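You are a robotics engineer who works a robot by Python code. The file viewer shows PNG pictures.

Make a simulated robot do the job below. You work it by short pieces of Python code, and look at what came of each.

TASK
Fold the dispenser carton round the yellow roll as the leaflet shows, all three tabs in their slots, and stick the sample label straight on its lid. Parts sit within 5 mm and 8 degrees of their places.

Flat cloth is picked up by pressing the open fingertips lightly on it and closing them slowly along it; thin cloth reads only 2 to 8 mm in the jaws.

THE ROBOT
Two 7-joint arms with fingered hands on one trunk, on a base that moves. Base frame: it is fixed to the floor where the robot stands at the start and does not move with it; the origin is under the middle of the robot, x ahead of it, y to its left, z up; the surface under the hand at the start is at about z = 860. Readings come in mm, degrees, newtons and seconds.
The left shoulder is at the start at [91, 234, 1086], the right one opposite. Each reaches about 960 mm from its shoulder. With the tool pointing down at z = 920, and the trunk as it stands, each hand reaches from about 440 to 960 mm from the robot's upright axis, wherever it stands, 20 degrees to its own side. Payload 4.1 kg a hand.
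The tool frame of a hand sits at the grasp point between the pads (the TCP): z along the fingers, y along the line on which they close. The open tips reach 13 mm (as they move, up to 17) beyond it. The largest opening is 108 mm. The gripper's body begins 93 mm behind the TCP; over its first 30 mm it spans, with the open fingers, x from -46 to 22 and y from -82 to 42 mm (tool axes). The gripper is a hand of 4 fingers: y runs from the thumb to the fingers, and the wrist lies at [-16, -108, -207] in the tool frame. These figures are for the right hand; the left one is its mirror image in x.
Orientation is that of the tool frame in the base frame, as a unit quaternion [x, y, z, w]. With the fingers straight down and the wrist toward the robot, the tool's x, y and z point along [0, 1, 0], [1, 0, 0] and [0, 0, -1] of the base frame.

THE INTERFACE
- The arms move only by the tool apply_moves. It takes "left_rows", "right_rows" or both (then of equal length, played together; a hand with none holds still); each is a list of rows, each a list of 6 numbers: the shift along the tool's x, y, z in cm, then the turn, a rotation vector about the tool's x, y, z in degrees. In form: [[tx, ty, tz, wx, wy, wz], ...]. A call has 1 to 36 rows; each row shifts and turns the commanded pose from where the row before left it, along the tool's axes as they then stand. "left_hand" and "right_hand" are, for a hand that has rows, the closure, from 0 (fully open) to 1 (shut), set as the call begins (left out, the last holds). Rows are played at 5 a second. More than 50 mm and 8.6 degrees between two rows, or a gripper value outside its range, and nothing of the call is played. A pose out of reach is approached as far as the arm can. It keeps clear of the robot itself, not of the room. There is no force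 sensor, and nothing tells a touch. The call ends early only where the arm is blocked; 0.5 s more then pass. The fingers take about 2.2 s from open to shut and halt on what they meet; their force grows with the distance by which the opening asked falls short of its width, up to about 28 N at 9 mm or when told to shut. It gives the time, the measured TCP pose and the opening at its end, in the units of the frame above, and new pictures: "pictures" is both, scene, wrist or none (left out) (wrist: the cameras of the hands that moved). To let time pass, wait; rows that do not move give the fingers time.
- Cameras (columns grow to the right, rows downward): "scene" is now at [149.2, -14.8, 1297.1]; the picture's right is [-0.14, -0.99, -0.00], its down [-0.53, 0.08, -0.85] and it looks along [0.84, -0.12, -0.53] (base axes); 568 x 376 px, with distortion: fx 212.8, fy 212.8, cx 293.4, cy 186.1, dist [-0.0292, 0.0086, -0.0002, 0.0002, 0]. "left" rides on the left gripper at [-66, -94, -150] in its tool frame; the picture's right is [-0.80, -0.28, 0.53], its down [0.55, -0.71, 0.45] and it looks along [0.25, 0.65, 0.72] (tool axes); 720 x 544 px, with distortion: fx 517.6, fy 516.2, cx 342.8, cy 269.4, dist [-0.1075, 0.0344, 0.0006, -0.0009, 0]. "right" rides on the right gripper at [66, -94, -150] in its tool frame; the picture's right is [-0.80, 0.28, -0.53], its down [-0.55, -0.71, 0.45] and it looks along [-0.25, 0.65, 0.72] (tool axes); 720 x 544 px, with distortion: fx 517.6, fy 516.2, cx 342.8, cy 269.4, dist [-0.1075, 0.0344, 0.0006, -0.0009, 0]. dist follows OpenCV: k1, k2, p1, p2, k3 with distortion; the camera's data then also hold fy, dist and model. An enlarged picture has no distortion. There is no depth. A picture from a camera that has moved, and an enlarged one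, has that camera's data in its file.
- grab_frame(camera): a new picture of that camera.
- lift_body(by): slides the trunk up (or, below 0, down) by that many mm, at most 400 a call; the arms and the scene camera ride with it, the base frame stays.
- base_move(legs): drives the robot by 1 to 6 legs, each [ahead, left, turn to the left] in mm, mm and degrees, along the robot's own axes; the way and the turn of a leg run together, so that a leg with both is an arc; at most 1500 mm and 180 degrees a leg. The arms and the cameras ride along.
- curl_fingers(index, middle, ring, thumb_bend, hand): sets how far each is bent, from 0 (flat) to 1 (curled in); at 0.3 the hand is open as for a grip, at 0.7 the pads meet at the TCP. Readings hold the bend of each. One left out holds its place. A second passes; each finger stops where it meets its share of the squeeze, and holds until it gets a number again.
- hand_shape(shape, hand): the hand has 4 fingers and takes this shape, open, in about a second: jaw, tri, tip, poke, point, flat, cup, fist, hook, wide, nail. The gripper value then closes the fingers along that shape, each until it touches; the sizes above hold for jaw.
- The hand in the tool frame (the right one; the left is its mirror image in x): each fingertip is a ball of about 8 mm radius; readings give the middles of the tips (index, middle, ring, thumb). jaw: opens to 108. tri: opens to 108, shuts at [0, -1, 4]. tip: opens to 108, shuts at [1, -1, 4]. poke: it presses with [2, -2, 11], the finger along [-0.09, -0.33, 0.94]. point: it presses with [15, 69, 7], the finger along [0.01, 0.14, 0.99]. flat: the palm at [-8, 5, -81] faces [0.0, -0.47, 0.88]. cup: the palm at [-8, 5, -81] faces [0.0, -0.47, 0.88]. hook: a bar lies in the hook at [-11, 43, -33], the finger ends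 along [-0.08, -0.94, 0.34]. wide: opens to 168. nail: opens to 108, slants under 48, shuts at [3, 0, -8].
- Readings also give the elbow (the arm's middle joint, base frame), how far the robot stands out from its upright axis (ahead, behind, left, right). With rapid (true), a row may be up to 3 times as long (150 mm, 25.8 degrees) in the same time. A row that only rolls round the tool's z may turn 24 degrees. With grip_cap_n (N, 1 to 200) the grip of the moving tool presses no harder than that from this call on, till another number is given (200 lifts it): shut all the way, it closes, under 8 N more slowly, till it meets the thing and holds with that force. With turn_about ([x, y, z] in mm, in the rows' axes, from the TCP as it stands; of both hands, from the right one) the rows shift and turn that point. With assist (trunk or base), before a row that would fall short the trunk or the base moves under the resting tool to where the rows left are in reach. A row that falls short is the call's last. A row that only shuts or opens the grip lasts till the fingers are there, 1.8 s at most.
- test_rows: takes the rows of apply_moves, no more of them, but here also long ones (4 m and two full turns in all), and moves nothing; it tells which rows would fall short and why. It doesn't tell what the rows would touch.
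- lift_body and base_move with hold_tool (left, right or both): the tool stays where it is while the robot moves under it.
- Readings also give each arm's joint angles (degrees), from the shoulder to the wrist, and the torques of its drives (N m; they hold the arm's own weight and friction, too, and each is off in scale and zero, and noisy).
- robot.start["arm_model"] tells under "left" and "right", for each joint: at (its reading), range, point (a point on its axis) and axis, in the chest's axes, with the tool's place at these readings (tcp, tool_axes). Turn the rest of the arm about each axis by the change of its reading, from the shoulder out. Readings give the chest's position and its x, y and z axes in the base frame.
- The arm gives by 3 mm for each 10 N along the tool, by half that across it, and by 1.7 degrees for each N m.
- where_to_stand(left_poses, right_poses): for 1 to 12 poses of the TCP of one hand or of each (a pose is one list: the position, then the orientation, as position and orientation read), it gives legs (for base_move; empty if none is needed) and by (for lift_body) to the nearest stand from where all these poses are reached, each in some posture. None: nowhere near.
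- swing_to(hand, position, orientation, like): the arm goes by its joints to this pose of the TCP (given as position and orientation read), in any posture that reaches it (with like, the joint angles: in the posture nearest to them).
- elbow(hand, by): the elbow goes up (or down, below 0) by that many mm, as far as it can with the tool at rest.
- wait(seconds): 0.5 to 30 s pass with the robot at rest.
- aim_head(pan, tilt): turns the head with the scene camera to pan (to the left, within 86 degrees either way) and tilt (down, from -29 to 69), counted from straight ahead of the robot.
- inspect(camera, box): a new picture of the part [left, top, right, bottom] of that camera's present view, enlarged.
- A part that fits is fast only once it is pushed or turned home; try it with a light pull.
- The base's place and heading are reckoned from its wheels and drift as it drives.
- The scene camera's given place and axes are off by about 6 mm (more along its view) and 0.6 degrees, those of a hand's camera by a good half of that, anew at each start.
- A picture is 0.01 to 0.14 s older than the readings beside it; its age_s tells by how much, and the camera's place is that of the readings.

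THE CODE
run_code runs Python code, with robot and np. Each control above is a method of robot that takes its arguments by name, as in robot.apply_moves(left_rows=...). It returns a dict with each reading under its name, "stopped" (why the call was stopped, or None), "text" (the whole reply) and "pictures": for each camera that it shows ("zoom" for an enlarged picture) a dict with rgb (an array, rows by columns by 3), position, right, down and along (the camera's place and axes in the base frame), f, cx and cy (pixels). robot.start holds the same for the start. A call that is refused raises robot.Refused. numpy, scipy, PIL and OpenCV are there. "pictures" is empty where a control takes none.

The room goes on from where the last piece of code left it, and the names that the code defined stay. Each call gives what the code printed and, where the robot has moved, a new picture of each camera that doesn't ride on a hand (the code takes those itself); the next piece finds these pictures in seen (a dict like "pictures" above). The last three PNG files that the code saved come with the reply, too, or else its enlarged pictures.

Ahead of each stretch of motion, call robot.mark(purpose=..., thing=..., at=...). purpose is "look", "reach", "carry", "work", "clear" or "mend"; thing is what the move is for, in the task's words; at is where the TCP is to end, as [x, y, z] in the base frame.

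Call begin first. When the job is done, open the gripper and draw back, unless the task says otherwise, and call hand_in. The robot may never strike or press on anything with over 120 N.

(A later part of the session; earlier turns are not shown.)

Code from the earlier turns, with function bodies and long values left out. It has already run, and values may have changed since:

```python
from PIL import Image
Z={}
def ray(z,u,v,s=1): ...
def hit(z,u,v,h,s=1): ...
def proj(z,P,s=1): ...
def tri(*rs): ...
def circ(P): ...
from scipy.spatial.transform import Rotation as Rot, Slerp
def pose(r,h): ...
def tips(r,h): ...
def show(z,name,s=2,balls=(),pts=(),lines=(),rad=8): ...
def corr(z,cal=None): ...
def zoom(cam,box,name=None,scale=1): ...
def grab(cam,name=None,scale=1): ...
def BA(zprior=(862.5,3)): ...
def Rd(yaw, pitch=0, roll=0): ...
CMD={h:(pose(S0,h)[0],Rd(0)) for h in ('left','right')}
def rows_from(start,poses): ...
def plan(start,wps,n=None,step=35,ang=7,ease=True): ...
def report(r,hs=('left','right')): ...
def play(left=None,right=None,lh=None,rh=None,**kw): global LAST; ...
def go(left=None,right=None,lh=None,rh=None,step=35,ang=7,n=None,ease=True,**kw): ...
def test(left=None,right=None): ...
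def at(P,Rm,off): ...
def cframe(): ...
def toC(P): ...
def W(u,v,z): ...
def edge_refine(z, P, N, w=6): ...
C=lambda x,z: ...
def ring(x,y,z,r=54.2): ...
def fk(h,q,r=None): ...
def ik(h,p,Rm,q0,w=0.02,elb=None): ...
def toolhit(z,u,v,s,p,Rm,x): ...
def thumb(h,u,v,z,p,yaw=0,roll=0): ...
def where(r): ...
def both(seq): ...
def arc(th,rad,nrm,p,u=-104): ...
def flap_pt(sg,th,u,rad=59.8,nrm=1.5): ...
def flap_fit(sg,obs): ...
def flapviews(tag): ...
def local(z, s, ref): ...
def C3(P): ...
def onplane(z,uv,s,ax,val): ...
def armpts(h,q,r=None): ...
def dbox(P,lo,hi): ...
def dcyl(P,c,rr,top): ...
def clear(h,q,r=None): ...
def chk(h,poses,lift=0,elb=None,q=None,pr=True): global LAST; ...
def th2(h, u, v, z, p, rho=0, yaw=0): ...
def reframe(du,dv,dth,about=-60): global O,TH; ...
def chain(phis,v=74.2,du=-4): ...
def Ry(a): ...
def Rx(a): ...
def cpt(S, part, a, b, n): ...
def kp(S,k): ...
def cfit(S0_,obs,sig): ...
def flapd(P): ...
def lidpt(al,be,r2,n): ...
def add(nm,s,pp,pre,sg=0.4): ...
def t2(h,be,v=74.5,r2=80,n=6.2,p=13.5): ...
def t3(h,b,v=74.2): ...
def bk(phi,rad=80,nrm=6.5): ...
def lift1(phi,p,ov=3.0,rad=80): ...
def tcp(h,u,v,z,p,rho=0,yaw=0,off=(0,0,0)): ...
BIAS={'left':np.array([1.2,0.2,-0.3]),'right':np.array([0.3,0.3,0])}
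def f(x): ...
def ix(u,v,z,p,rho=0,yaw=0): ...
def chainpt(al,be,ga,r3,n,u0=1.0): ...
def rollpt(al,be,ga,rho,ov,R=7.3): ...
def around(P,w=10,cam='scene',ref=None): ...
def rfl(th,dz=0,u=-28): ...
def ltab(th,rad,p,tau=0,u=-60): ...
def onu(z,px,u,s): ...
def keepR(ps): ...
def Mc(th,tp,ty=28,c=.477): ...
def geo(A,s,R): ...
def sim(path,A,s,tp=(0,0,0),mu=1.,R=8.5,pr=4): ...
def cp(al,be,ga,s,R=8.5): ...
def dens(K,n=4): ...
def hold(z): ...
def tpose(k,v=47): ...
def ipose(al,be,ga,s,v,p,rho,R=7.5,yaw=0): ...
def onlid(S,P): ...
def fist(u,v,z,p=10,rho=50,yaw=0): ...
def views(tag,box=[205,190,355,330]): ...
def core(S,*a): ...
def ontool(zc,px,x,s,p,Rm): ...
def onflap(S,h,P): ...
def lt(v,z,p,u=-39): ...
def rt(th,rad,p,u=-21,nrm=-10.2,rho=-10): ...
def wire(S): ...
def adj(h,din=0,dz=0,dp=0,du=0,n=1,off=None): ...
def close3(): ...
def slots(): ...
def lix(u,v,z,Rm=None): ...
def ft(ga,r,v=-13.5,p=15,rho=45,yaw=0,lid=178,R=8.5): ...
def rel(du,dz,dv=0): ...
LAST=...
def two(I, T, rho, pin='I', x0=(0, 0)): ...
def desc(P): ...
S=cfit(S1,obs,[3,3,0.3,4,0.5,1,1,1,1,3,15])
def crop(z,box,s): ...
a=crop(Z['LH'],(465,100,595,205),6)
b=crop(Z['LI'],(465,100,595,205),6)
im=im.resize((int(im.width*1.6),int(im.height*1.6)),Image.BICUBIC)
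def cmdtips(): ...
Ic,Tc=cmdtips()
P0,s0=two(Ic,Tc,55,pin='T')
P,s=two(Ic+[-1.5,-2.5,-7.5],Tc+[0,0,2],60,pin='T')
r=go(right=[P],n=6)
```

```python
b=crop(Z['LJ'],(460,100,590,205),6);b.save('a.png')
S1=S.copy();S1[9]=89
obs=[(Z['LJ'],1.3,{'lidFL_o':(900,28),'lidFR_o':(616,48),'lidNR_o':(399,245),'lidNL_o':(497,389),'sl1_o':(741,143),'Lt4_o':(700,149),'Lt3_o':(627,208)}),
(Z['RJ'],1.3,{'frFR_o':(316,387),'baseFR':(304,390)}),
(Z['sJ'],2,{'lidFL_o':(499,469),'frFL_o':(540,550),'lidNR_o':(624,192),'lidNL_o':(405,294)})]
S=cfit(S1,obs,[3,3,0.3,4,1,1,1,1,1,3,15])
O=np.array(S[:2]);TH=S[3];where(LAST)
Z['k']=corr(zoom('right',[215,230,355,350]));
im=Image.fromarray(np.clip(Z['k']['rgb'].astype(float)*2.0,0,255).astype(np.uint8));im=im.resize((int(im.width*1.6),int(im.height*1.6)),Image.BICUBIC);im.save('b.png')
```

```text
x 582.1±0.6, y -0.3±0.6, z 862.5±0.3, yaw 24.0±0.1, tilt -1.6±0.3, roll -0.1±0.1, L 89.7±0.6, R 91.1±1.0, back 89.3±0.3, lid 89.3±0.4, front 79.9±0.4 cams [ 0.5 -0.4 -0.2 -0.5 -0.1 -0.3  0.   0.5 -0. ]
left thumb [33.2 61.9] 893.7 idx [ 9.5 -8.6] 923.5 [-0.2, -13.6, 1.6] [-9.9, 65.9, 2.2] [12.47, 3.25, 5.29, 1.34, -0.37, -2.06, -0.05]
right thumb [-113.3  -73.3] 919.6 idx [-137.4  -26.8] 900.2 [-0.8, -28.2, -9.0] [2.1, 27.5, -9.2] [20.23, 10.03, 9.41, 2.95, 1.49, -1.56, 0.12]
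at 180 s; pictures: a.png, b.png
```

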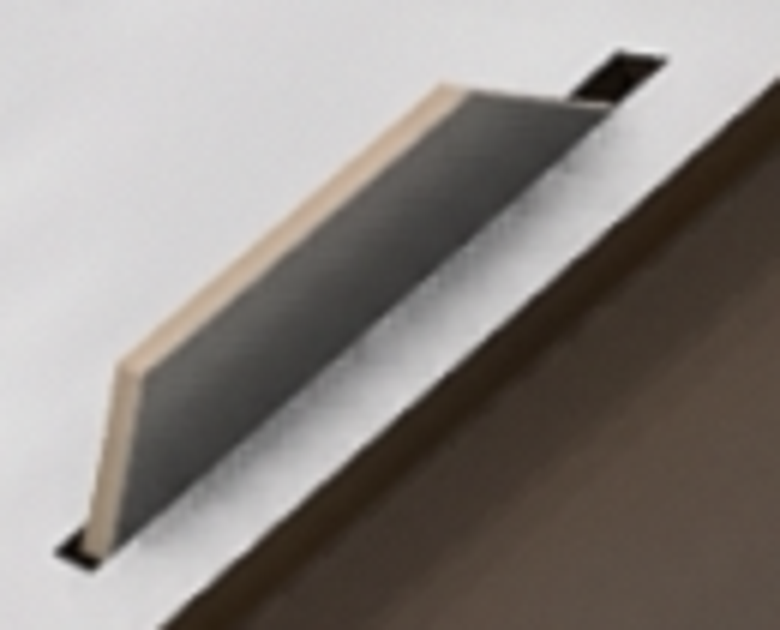

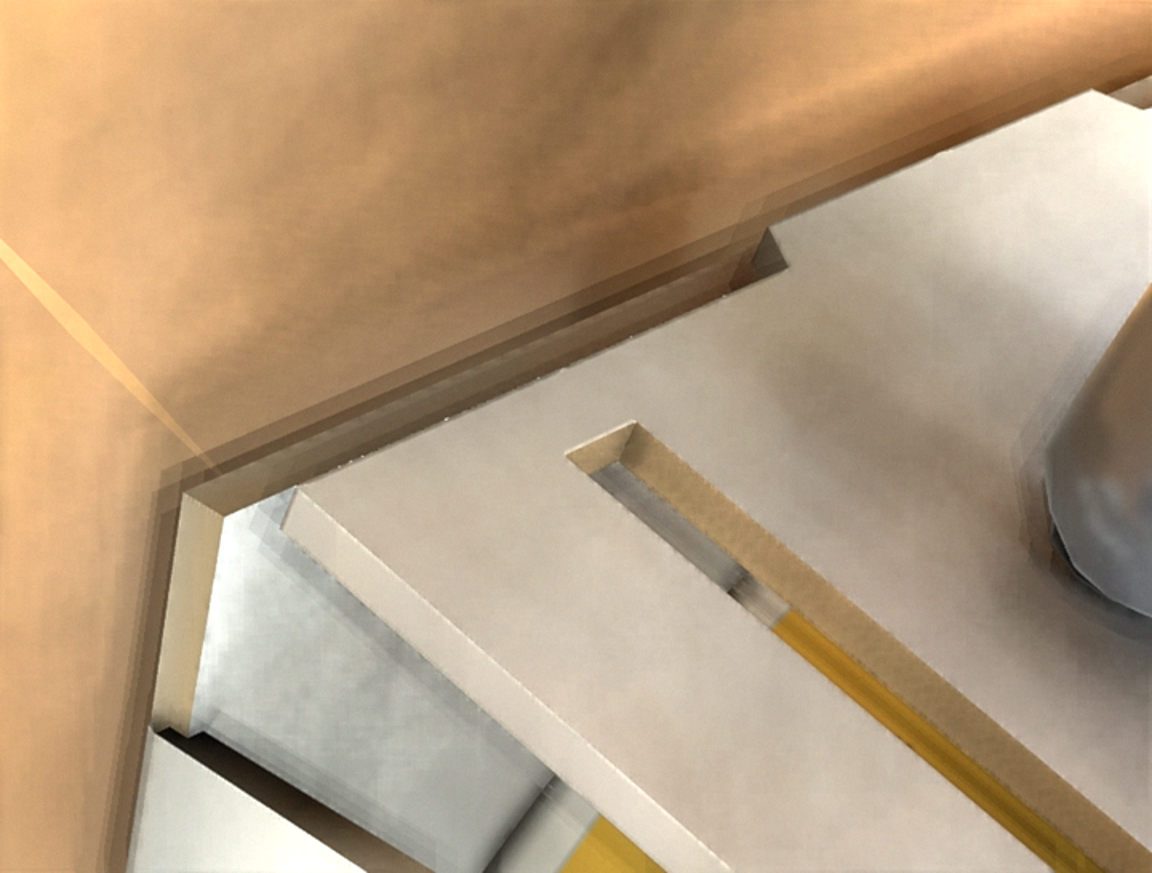

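```python
pR,RR=CMD['right']
wp=[rel(0,1.5,0.5),rel(5,1.5,1)]
robot.mark(purpose='work',thing='front flap of the dispenser carton',at=wp[-1][0].tolist())
r=play(right=[wp[0],wp[0],wp[0],rel(1.5,1.5,0.6),rel(3.2,1.5,0.8),wp[1]])
where(r);print(r['right_fingertips']);views('K',[200,200,350,350])
```

```text
t 182.0 stopped None
right [495.3 -91.5 906.2] err [-4.2 -2.3 -2.2] rot [-0.1 -0.   0.6] open 42.2 q [53, 68, -70, 118, -75, 32, 56] elbow [304.0, -549.0, 1126.0]
left thumb [33.3 62. ] 893.8 idx [ 9.8 -8.6] 923.4 [-0.2, -13.6, 1.6] [-9.9, 65.9, 2.2] [12.71, 2.75, 6.53, 1.19, -0.45, -2.29, -0.07]
right thumb [-112.3  -73.4] 921.7 idx [-135.8  -27.1] 901.3 [-1.4, -28.2, -10.0] [2.1, 27.5, -9.2] [22.11, 8.39, 9.92, 1.84, 1.13, -1.74, 0.21]
[[2.1, 27.5, -9.2], [-8.5, -4.1, -52.9], [-27.3, -6.6, -61.1], [-1.4, -28.2, -10.0]]
at 182 s; pictures: scene, a.png, b.png, c.png
```

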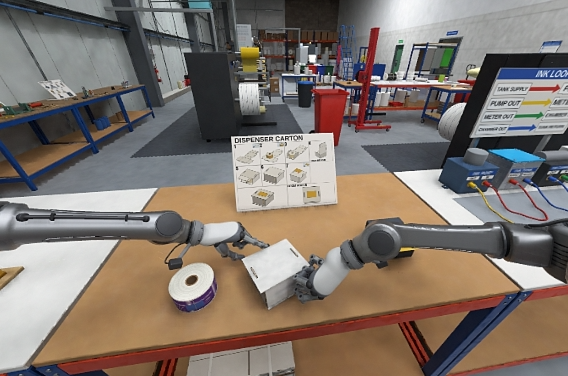

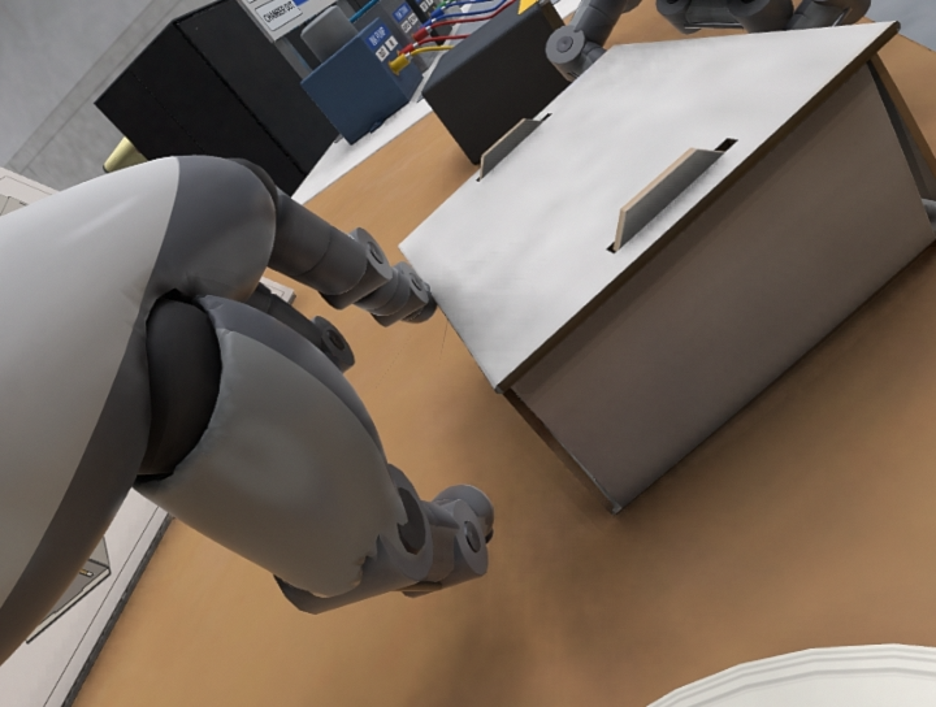

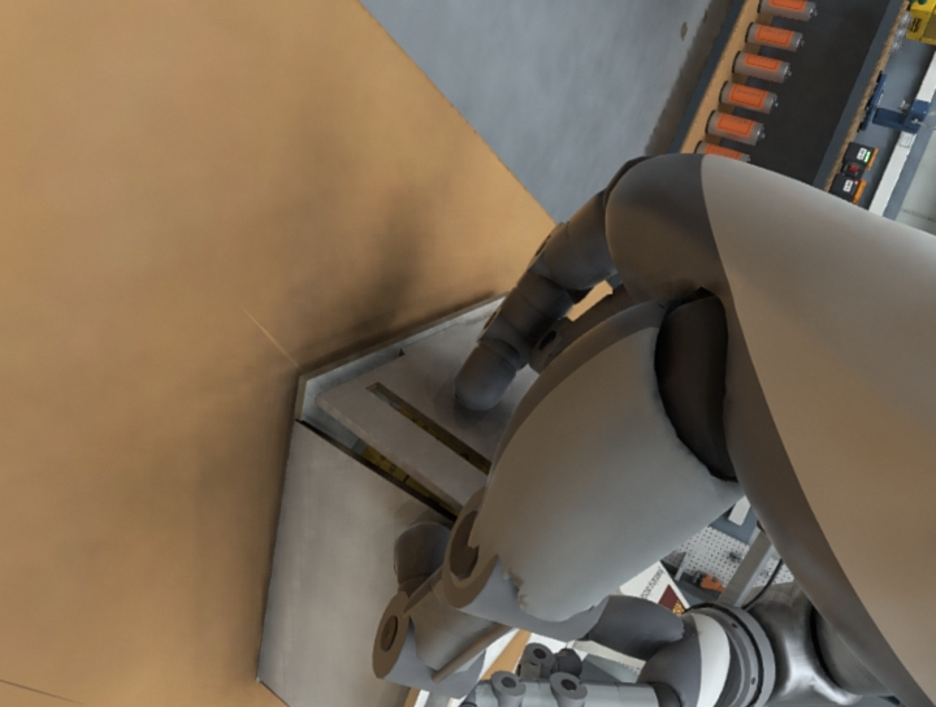

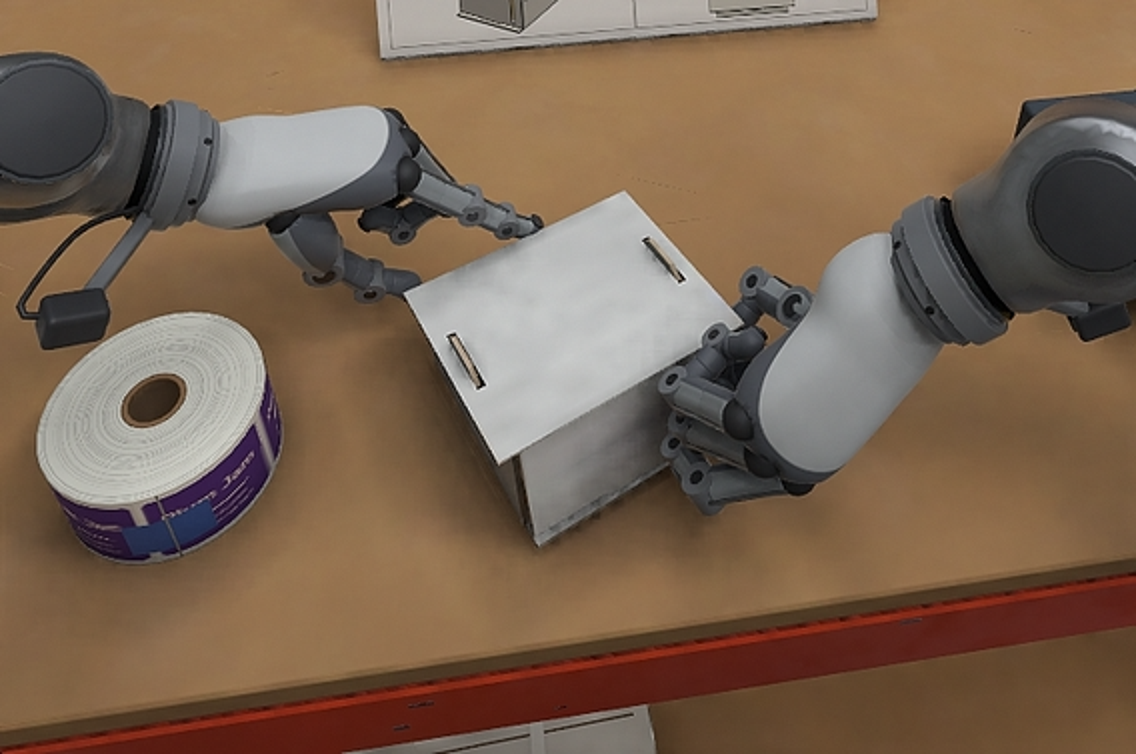

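```python
def bright(z,name,g=2.0,s=1.6):
    im=Image.fromarray(np.clip(z['rgb'].astype(float)*g,0,255).astype(np.uint8));im=im.resize((int(im.width*s),int(im.height*s)),Image.BICUBIC);im.save(name)
Z['k']=corr(zoom('right',[215,215,395,350]));bright(Z['k'],'a.png')
S1=S.copy();S1[10]=86
obs=[(Z['LK'],1.3,{'lidFL_o':(896,21),'lidFR_o':(612,44),'lidNR_o':(398,245),'lidNL_o':(495,389),'sl1_o':(738,140),'Lt4_o':(698,149),'Lt3_o':(625,208)}),
(Z['RK'],1.3,{'frFR_o':(318,396),'baseFR':(306,379)}),
(Z['sK'],2,{'lidFL_o':(497,464),'frFL_o':(538,537),'lidNR_o':(624,191),'lidNL_o':(405,293)})]
S=cfit(S1,obs,[3,3,0.3,4,1,1,1,1,1,3,15])
O=np.array(S[:2]);TH=S[3];where(LAST)
```

```text
x 582.0±0.6, y -0.7±0.6, z 862.5±0.3, yaw 24.0±0.1, tilt -2.1±0.3, roll -0.4±0.1, L 89.6±0.6, R 91.1±1.0, back 89.1±0.3, lid 88.8±0.4, front 85.8±0.4 cams [ 0.5 -0.2  0.3 -0.9  0.2  0.   0.3  0.  -0.1]
left thumb [33.6 62.4] 893.8 idx [10.  -8.2] 923.4 [-0.2, -13.6, 1.6] [-9.9, 65.9, 2.2] [12.71, 2.75, 6.53, 1.19, -0.45, -2.29, -0.07]
right thumb [-112.1  -73. ] 921.7 idx [-135.6  -26.6] 901.3 [-1.4, -28.2, -10.0] [2.1, 27.5, -9.2] [22.11, 8.39, 9.92, 1.84, 1.13, -1.74, 0.21]
at 182 s; pictures: a.png
```

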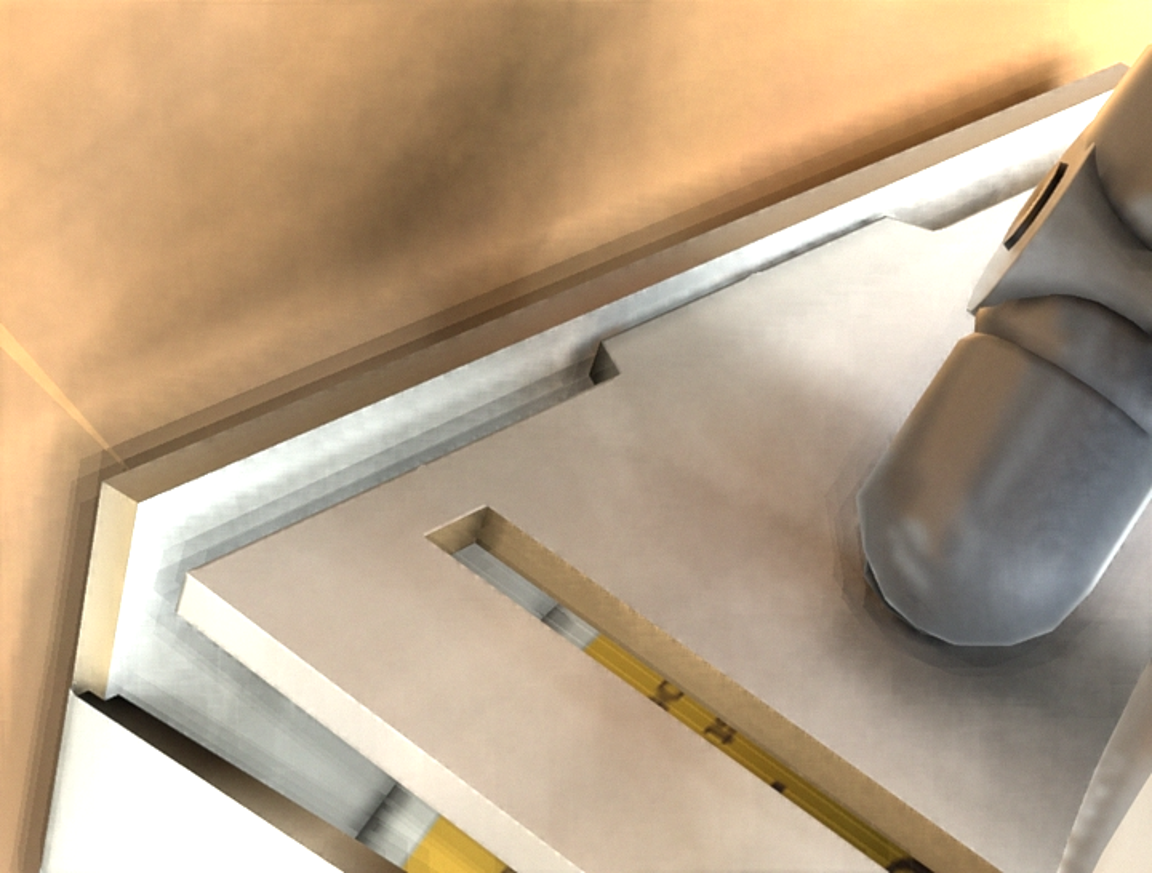

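```python
pR,RR=CMD['right']
wp=[rel(1.2,-0.5),rel(2.4,-1.5),rel(3.2,-3),rel(3.5,-5),rel(3.5,-7)]
robot.mark(purpose='work',thing='front flap tab into the base slot',at=wp[-1][0].tolist())
r=play(right=wp)
where(r);print(r['right_fingertips']);views('M',[200,200,350,350])
Z['k']=corr(zoom('right',[215,215,395,350]));bright(Z['k'],'b.png')
```

```text
t 183.4 stopped None
right [497.9 -89.  901.6] err [-4.8 -1.3  0.2] rot [-0.2 -0.1  0.2] open 43.1 q [53, 68, -70, 117, -75, 32, 55] elbow [307.0, -546.0, 1119.0]
left thumb [32.6 62.3] 893.6 idx [ 7.4 -9.3] 923.8 [-0.2, -13.6, 1.6] [-10.9, 67.4, 2.1] [13.3, 3.32, 4.94, 1.11, -0.52, -1.89, 0.04]
right thumb [-108.8  -72.8] 917.3 idx [-132.3  -25.5] 896.6 [-0.8, -29.1, -10.4] [2.1, 27.5, -9.2] [20.28, 9.16, 10.09, 0.63, 0.96, -1.79, 0.28]
[[2.1, 27.5, -9.2], [-8.5, -4.1, -52.9], [-27.3, -6.6, -61.1], [-0.8, -29.1, -10.4]]
at 183 s; pictures: scene, a.png, c.png, b.png
```

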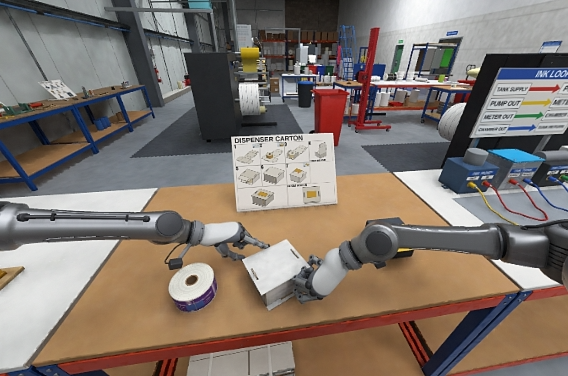

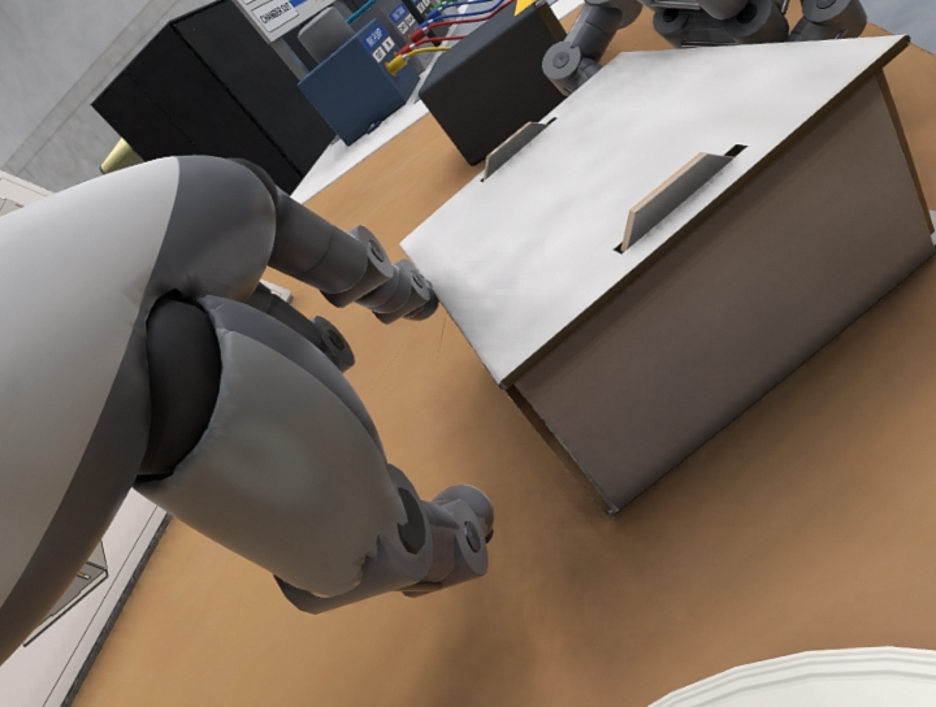

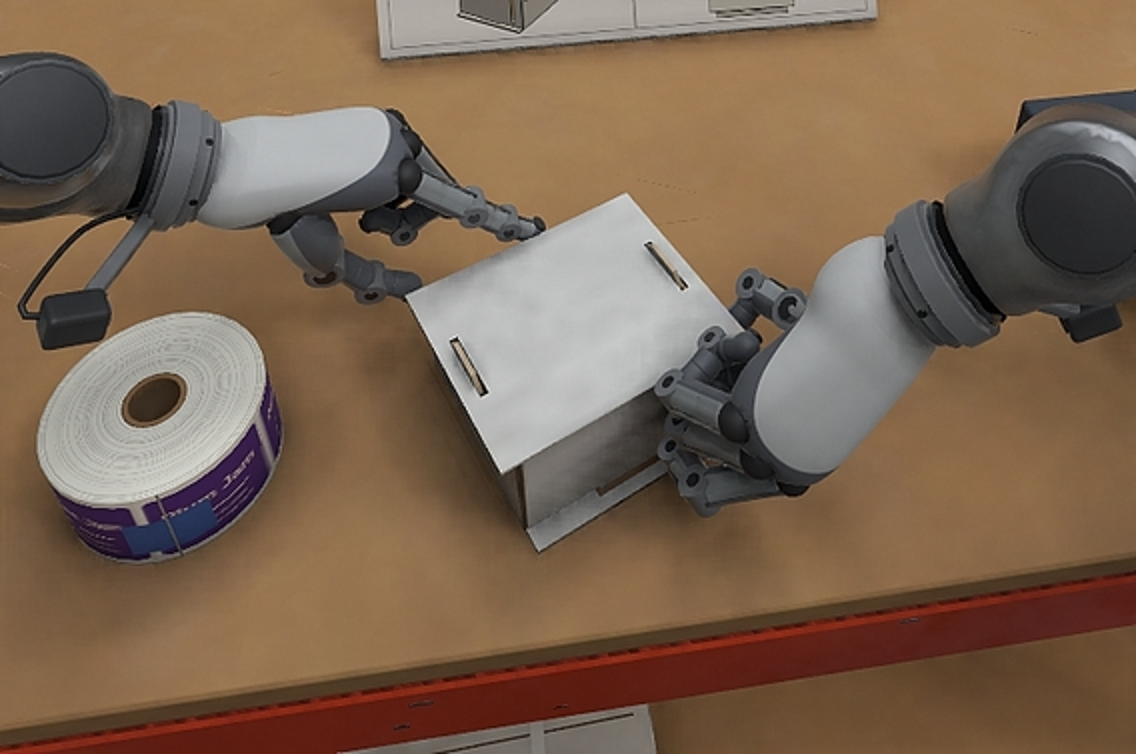

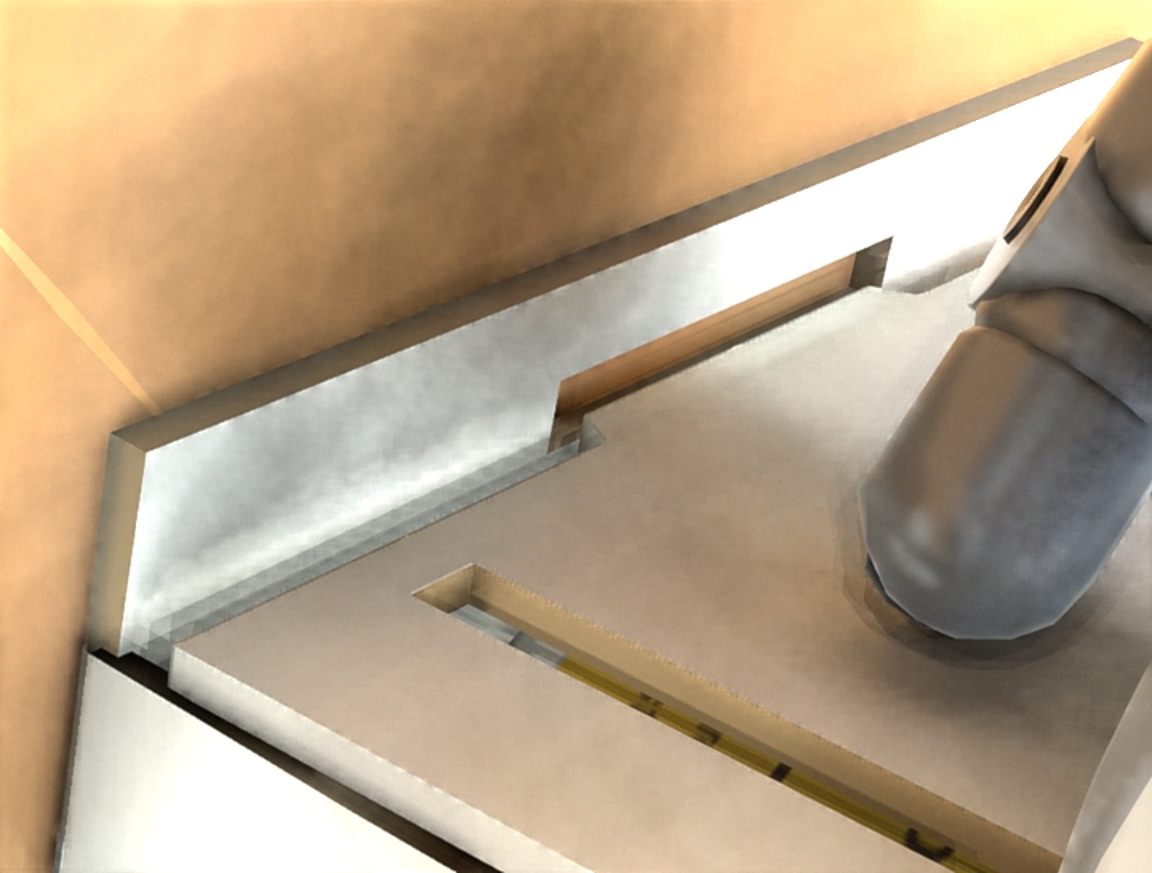

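```python
S1=S.copy();S1[10]=93;S1[4]=0
obs=[(Z['LM'],1.3,{'lidFL_o':(906,35),'lidFR_o':(620,52),'lidNR_o':(400,244),'lidNL_o':(499,386),'sl1_o':(747,147),'Lt4_o':(705,153),'Lt3_o':(630,211)}),
(Z['k'],1.6,{'frFR_o':(174,645),'baseFR':(146,452),'s3':(560,381),'s4':(893,236)}),
(Z['sM'],2,{'lidFL_o':(501,473),'baseFL':(538,549),'lidNR_o':(626,193),'lidNL_o':(406,296)})]
Z['k']['cam']='right'
kk=zoom('right',[215,215,395,350]);obs[1]=(kk,1.6,obs[1][2])
S=cfit(S1,obs,[3,3,0.3,4,1,1,1,1,1,3,15])
O=np.array(S[:2]);TH=S[3];where(LAST)
p,Rm=pose(LAST,'right')
print('axes',[np.round(np.r_[toC(W(0,0,0)+a),a[2]],2) for a in Rm.T])
for nm,x in [('PIP',(-28,22,-41)),('DIP0',(-28,-4,-46)),('DIP1',(-28,-3,-29)),('DIP2',(-28,4,-20)),('DIP3',(-28,12,-15)),('t0',(-27.3,-6.6,-61)),('t1',(-28,-16,-42)),('t2',(-28,-14,-22)),('t3',(-28,-5,-7)),('t4',(-28,8,0))]:
    Q=p+Rm@np.array(x,float);print(nm,toC(Q),Q[2].round(1))
Z['k2']=corr(zoom('left',[400,0,690,110]));show(Z['k2'],'a.png',1.8,balls=[p+Rm@np.array(x,float) for x in[(-28,22,-41),(-28,-4,-46),(-27.3,-6.6,-61)]])
```

```text
x 582.5±0.5, y -0.1±0.6, z 862.4±0.3, yaw 24.0±0.1, tilt -0.2±0.2, roll -0.1±0.1, L 89.4±0.6, R 91.1±1.0, back 90.1±0.3, lid 88.3±0.3, front 94.0±0.5 cams [ 0.2 -0.4 -0.1 -0.9  0.2 -0.4  0.7  0.2 -0. ]
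left thumb [32.  61.9] 893.6 idx [ 6.7 -9.7] 923.8 [-0.2, -13.6, 1.6] [-10.9, 67.4, 2.1] [13.3, 3.32, 4.94, 1.11, -0.52, -1.89, 0.04]
right thumb [-109.5  -73.1] 917.3 idx [-133.   -25.9] 896.6 [-0.8, -29.1, -10.4] [2.1, 27.5, -9.2] [20.28, 9.16, 10.09, 0.63, 0.96, -1.79, 0.28]
axes [array([-0.4, -0.5, -0.8]), array([-0.4,  0.9, -0.3]), array([ 0.8,  0.2, -0.6])]
PIP [-143.3  -21.5] 939.3
DIP0 [-136.6  -44.7] 950.3
DIP1 [-123.4  -40.8] 940.3
DIP2 [-119.   -33.3] 933.0
DIP3 [-118.3  -25.5] 927.6
t0 [-147.9  -49.9] 959.1
t1 [-128.5  -54.2] 951.8
t2 [-113.3  -49. ] 939.8
t3 [-104.9  -38.7] 928.4
t4 [-104.6  -26.3] 920.4
at 183 s; pictures: a.png
```

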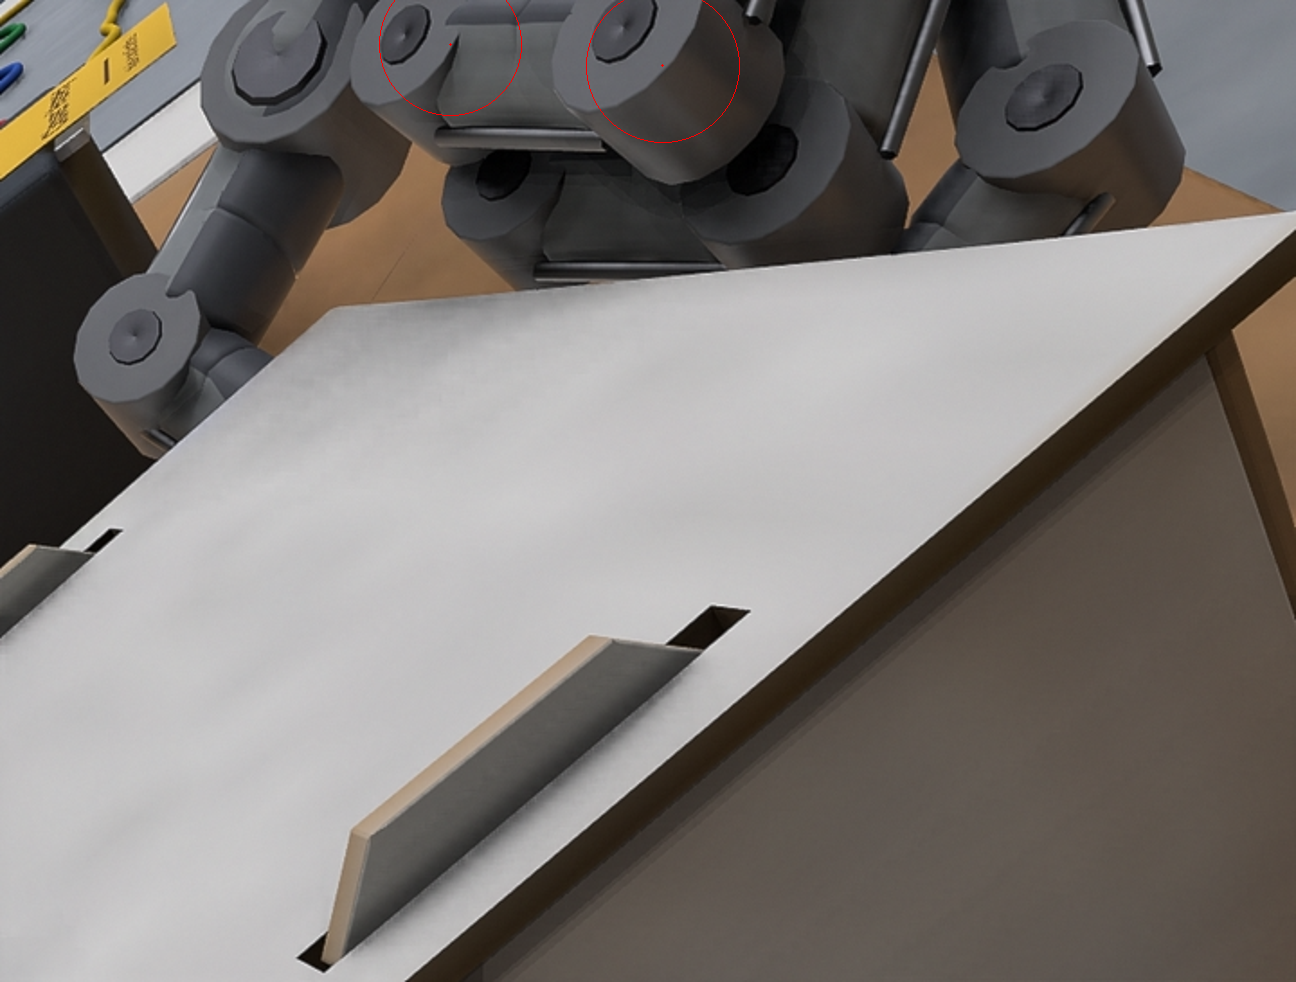

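```python
robot.mark(purpose='reach',thing='front edge of the lid',at=CMD['right'][0].tolist())
r=robot.curl_fingers(ring=0.82,hand='right');LAST=r
where(r);print(r['right_fingertips'],r['right_bend']);report(r,['right'])
Q=tips(r,'right')[2];print('ring',toC(Q),Q[2])
Z['k2']=corr(zoom('left',[400,0,690,110]));show(Z['k2'],'a.png',1.8,balls=[Q])
Z['k']=zoom('right',[215,215,395,350]);bright(Z['k'],'b.png')
Z['s']=zoom('scene',[250,245,330,315],'c.png',1.6)
```

```text
left thumb [32. 62.] 893.5 idx [ 6.9 -9.6] 923.7 [-0.2, -13.6, 1.6] [-10.9, 67.4, 2.1] [13.63, 3.85, 6.5, 0.78, -0.47, -1.95, -0.16]
right thumb [-107.7  -72.7] 916.8 idx [-132.9  -25.9] 896.5 [-1.5, -29.3, -8.7] [2.1, 27.5, -9.2] [20.75, 9.32, 9.16, 0.79, 0.91, -1.81, 0.27]
[[2.1, 27.5, -9.2], [-8.5, -4.1, -52.9], [-27.7, -10.4, -53.5], [-1.5, -29.3, -8.7]] [0.62, 0.94, 0.92, 0.3]
t 184.3 stopped None
right [498.  -89.  901.5] err [-4.7 -1.3  0.1] rot [-0.2 -0.   0.2] open 42.1 q [53, 67, -70, 117, -75, 33, 55] elbow [306.0, -546.0, 1120.0]
ring [-140.   -51.6] 956.3093664151528
at 184 s; pictures: scene, a.png, b.png, c.png
```

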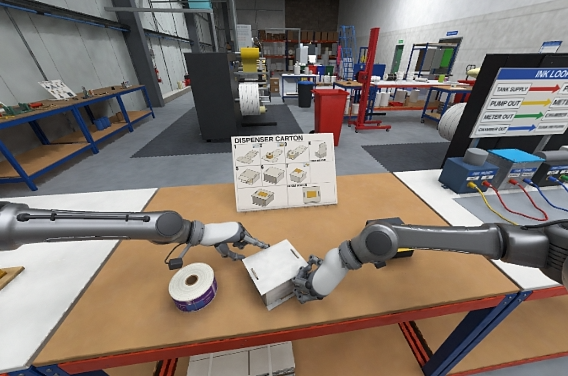

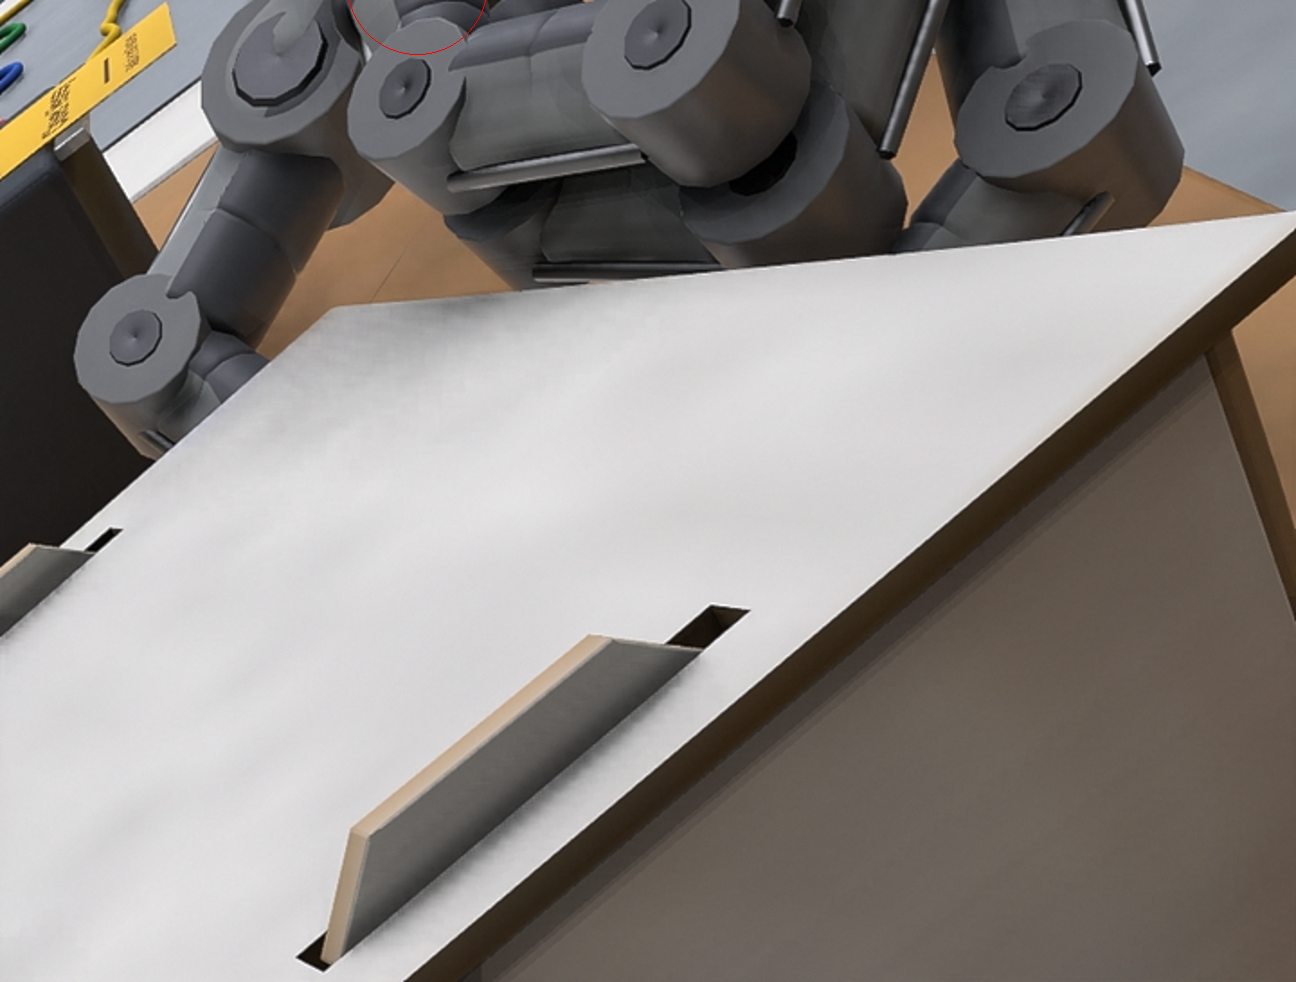

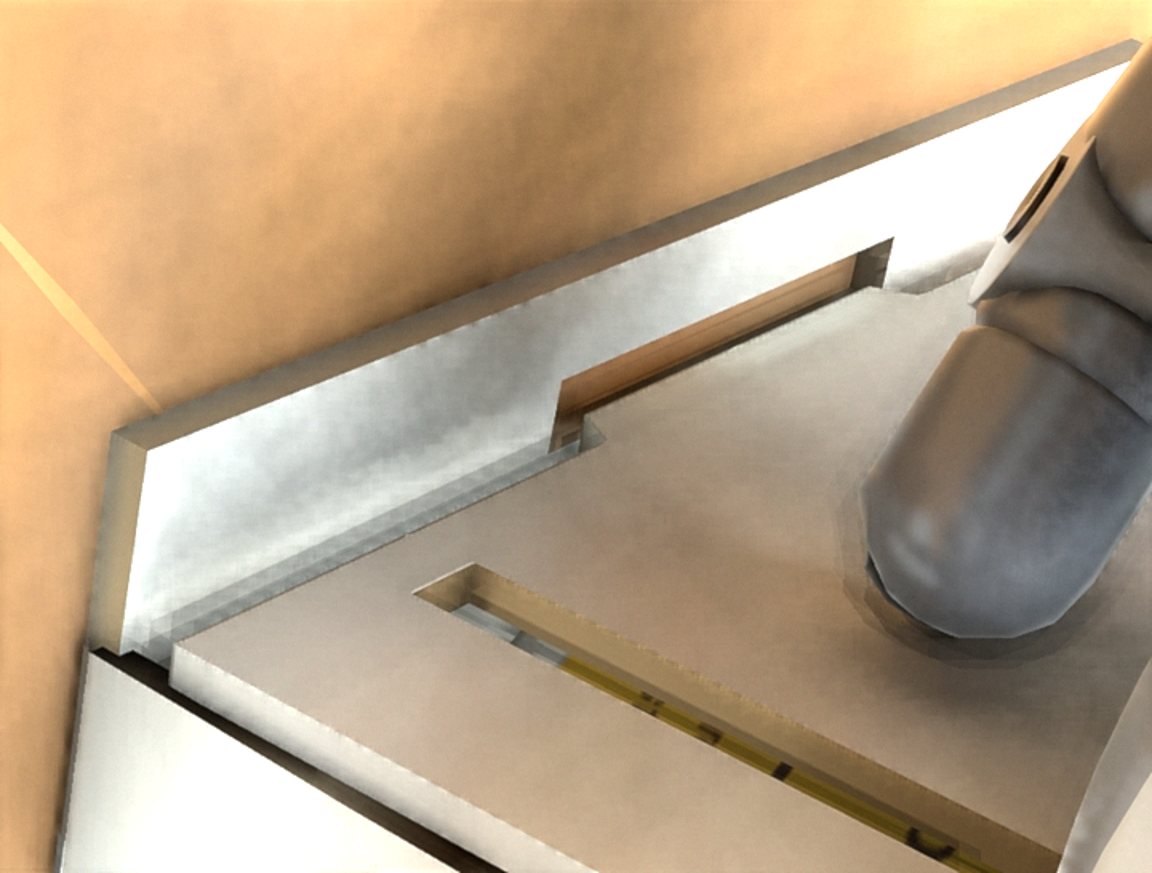

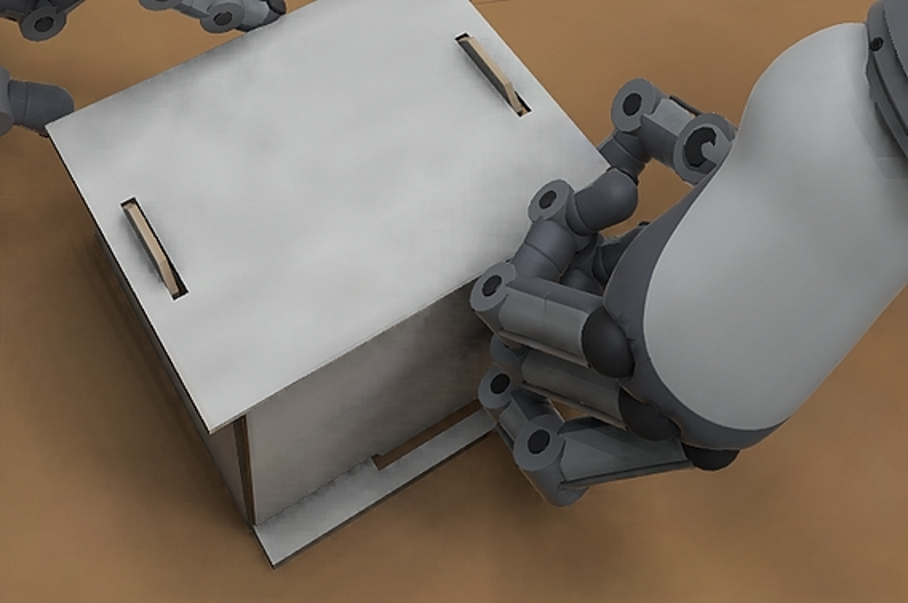

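```python
pR,RR=CMD['right']
wp=[rel(-2,-6)]
robot.mark(purpose='work',thing='front flap tab into the base slot',at=wp[-1][0].tolist())
r=go(right=wp,n=3)
where(r);print(r['right_fingertips'],r['right_bend'])
Z['k2']=corr(zoom('left',[400,0,690,210]));show(Z['k2'],'a.png',1.5)
Z['k']=zoom('right',[215,215,395,350]);bright(Z['k'],'b.png')
```

```text
t 185.4 stopped None
right [497.  -88.3 896. ] err [-3.9  0.2  0.6] rot [-0.1 -0.1  0.1] open 42.0 q [52, 67, -70, 117, -76, 32, 55] elbow [307.0, -544.0, 1117.0]
left thumb [32.4 62.4] 893.4 idx [ 6.7 -7.9] 923.8 [-0.2, -13.6, 1.6] [-11.7, 66.3, 1.5] [12.71, 4.55, 6.29, 0.85, -0.53, -1.91, -0.08]
right thumb [-108.3  -71.6] 911.4 idx [-133.5  -24.9] 890.9 [-1.5, -29.3, -8.7] [2.1, 27.5, -9.2] [19.53, 10.27, 7.92, 1.11, 0.9, -1.09, 0.45]
[[2.1, 27.5, -9.2], [-8.5, -4.1, -52.9], [-27.0, -13.8, -45.7], [-1.5, -29.3, -8.7]] [0.62, 0.94, 0.89, 0.29]
at 185 s; pictures: scene, a.png, b.png
```

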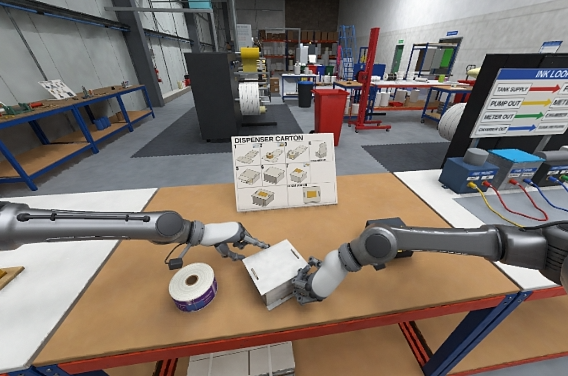

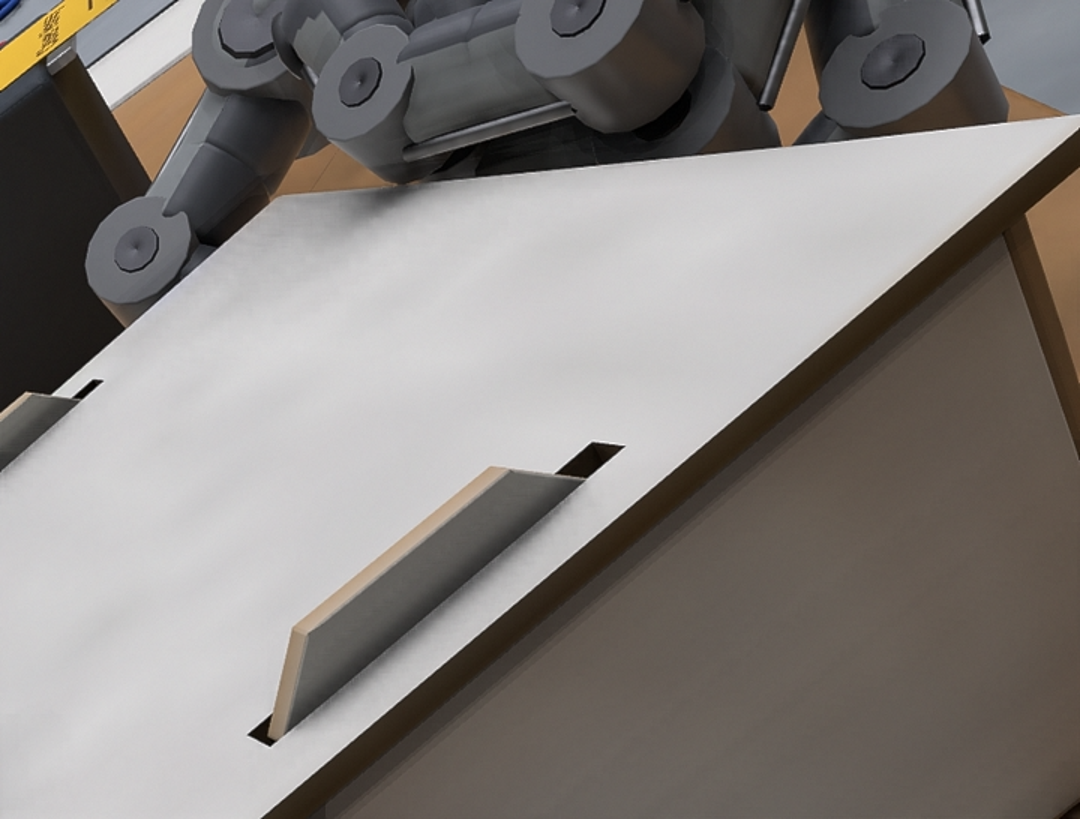

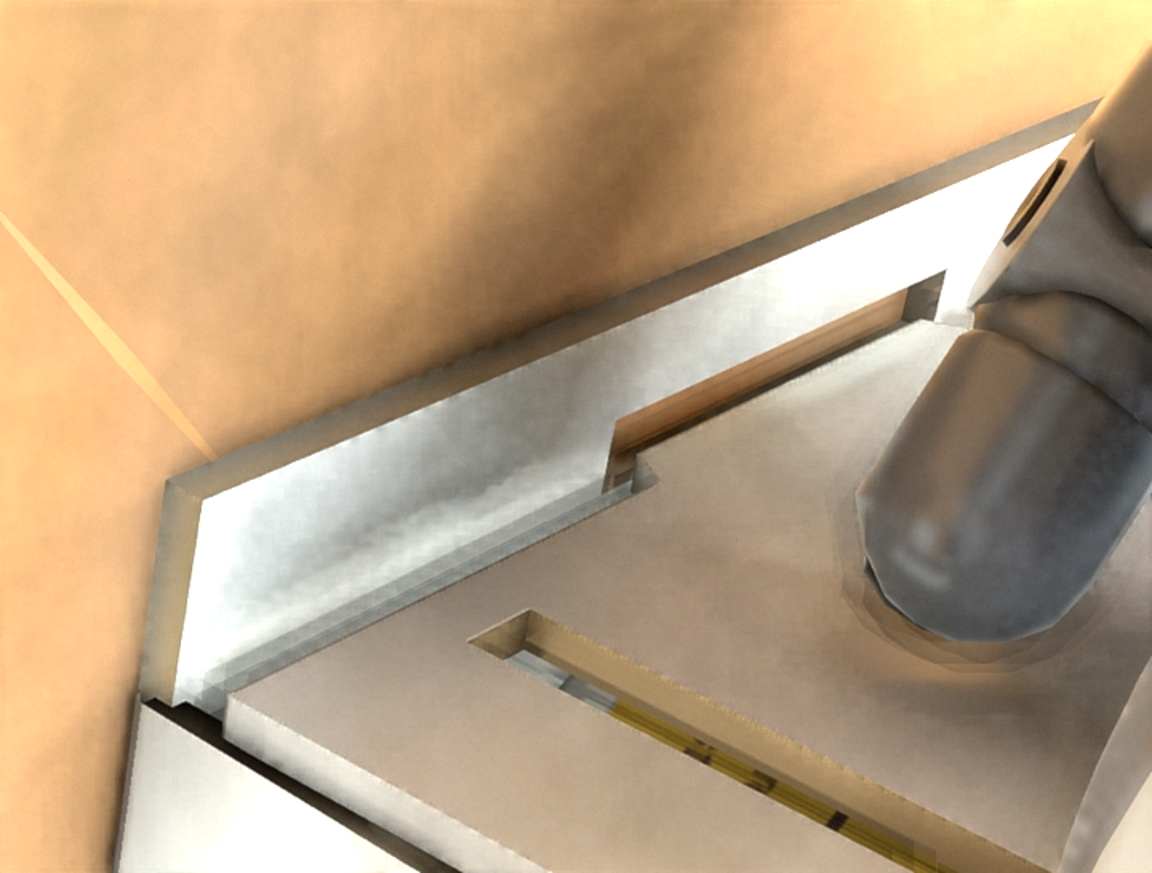

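```python
pR,RR=CMD['right']
wp=[rel(-2,-1)]
robot.mark(purpose='work',thing='front flap tab into the base slot',at=wp[-1][0].tolist())
r=go(right=wp,n=2)
r=robot.curl_fingers(ring=0.74,hand='right');LAST=r;report(r,['right'])
where(r);print(r['right_fingertips'],r['right_bend'])
Z['k2']=corr(zoom('left',[400,0,690,210]));show(Z['k2'],'a.png',1.5)
Z['k']=zoom('right',[215,215,395,350]);bright(Z['k'],'b.png')
```

```text
t 186.3 stopped None
right [496.7 -89.  893.8] err [-2.4  0.4 -0.6] rot [ 0.  -0.2  0.2] open 42.7 q [52, 67, -70, 117, -76, 32, 55] elbow [304.0, -544.0, 1118.0]
t 187.6 stopped None
right [497.9 -89.  897.5] err [-1.2  0.4  3.1] rot [-0.  -0.5  0.4] open 42.4 q [52, 68, -70, 117, -76, 32, 55] elbow [304.0, -544.0, 1119.0]
left thumb [32.1 62.4] 893.5 idx [ 6.5 -7.9] 923.9 [-0.2, -13.6, 1.6] [-11.7, 66.3, 1.5] [13.05, 3.58, 5.14, -0.07, -0.54, -1.79, 0.06]
right thumb [-107.9  -72.7] 912.7 idx [-131.9  -24.7] 891.9 [-1.5, -29.3, -8.7] [1.6, 28.2, -7.9] [14.52, 9.18, 2.88, 1.15, 0.14, 0.78, 0.57]
[[1.6, 28.2, -7.9], [-8.5, -4.1, -52.9], [-27.9, -11.4, -28.9], [-1.5, -29.3, -8.7]] [0.61, 0.94, 0.82, 0.29]
at 188 s; pictures: scene, a.png, b.png
```

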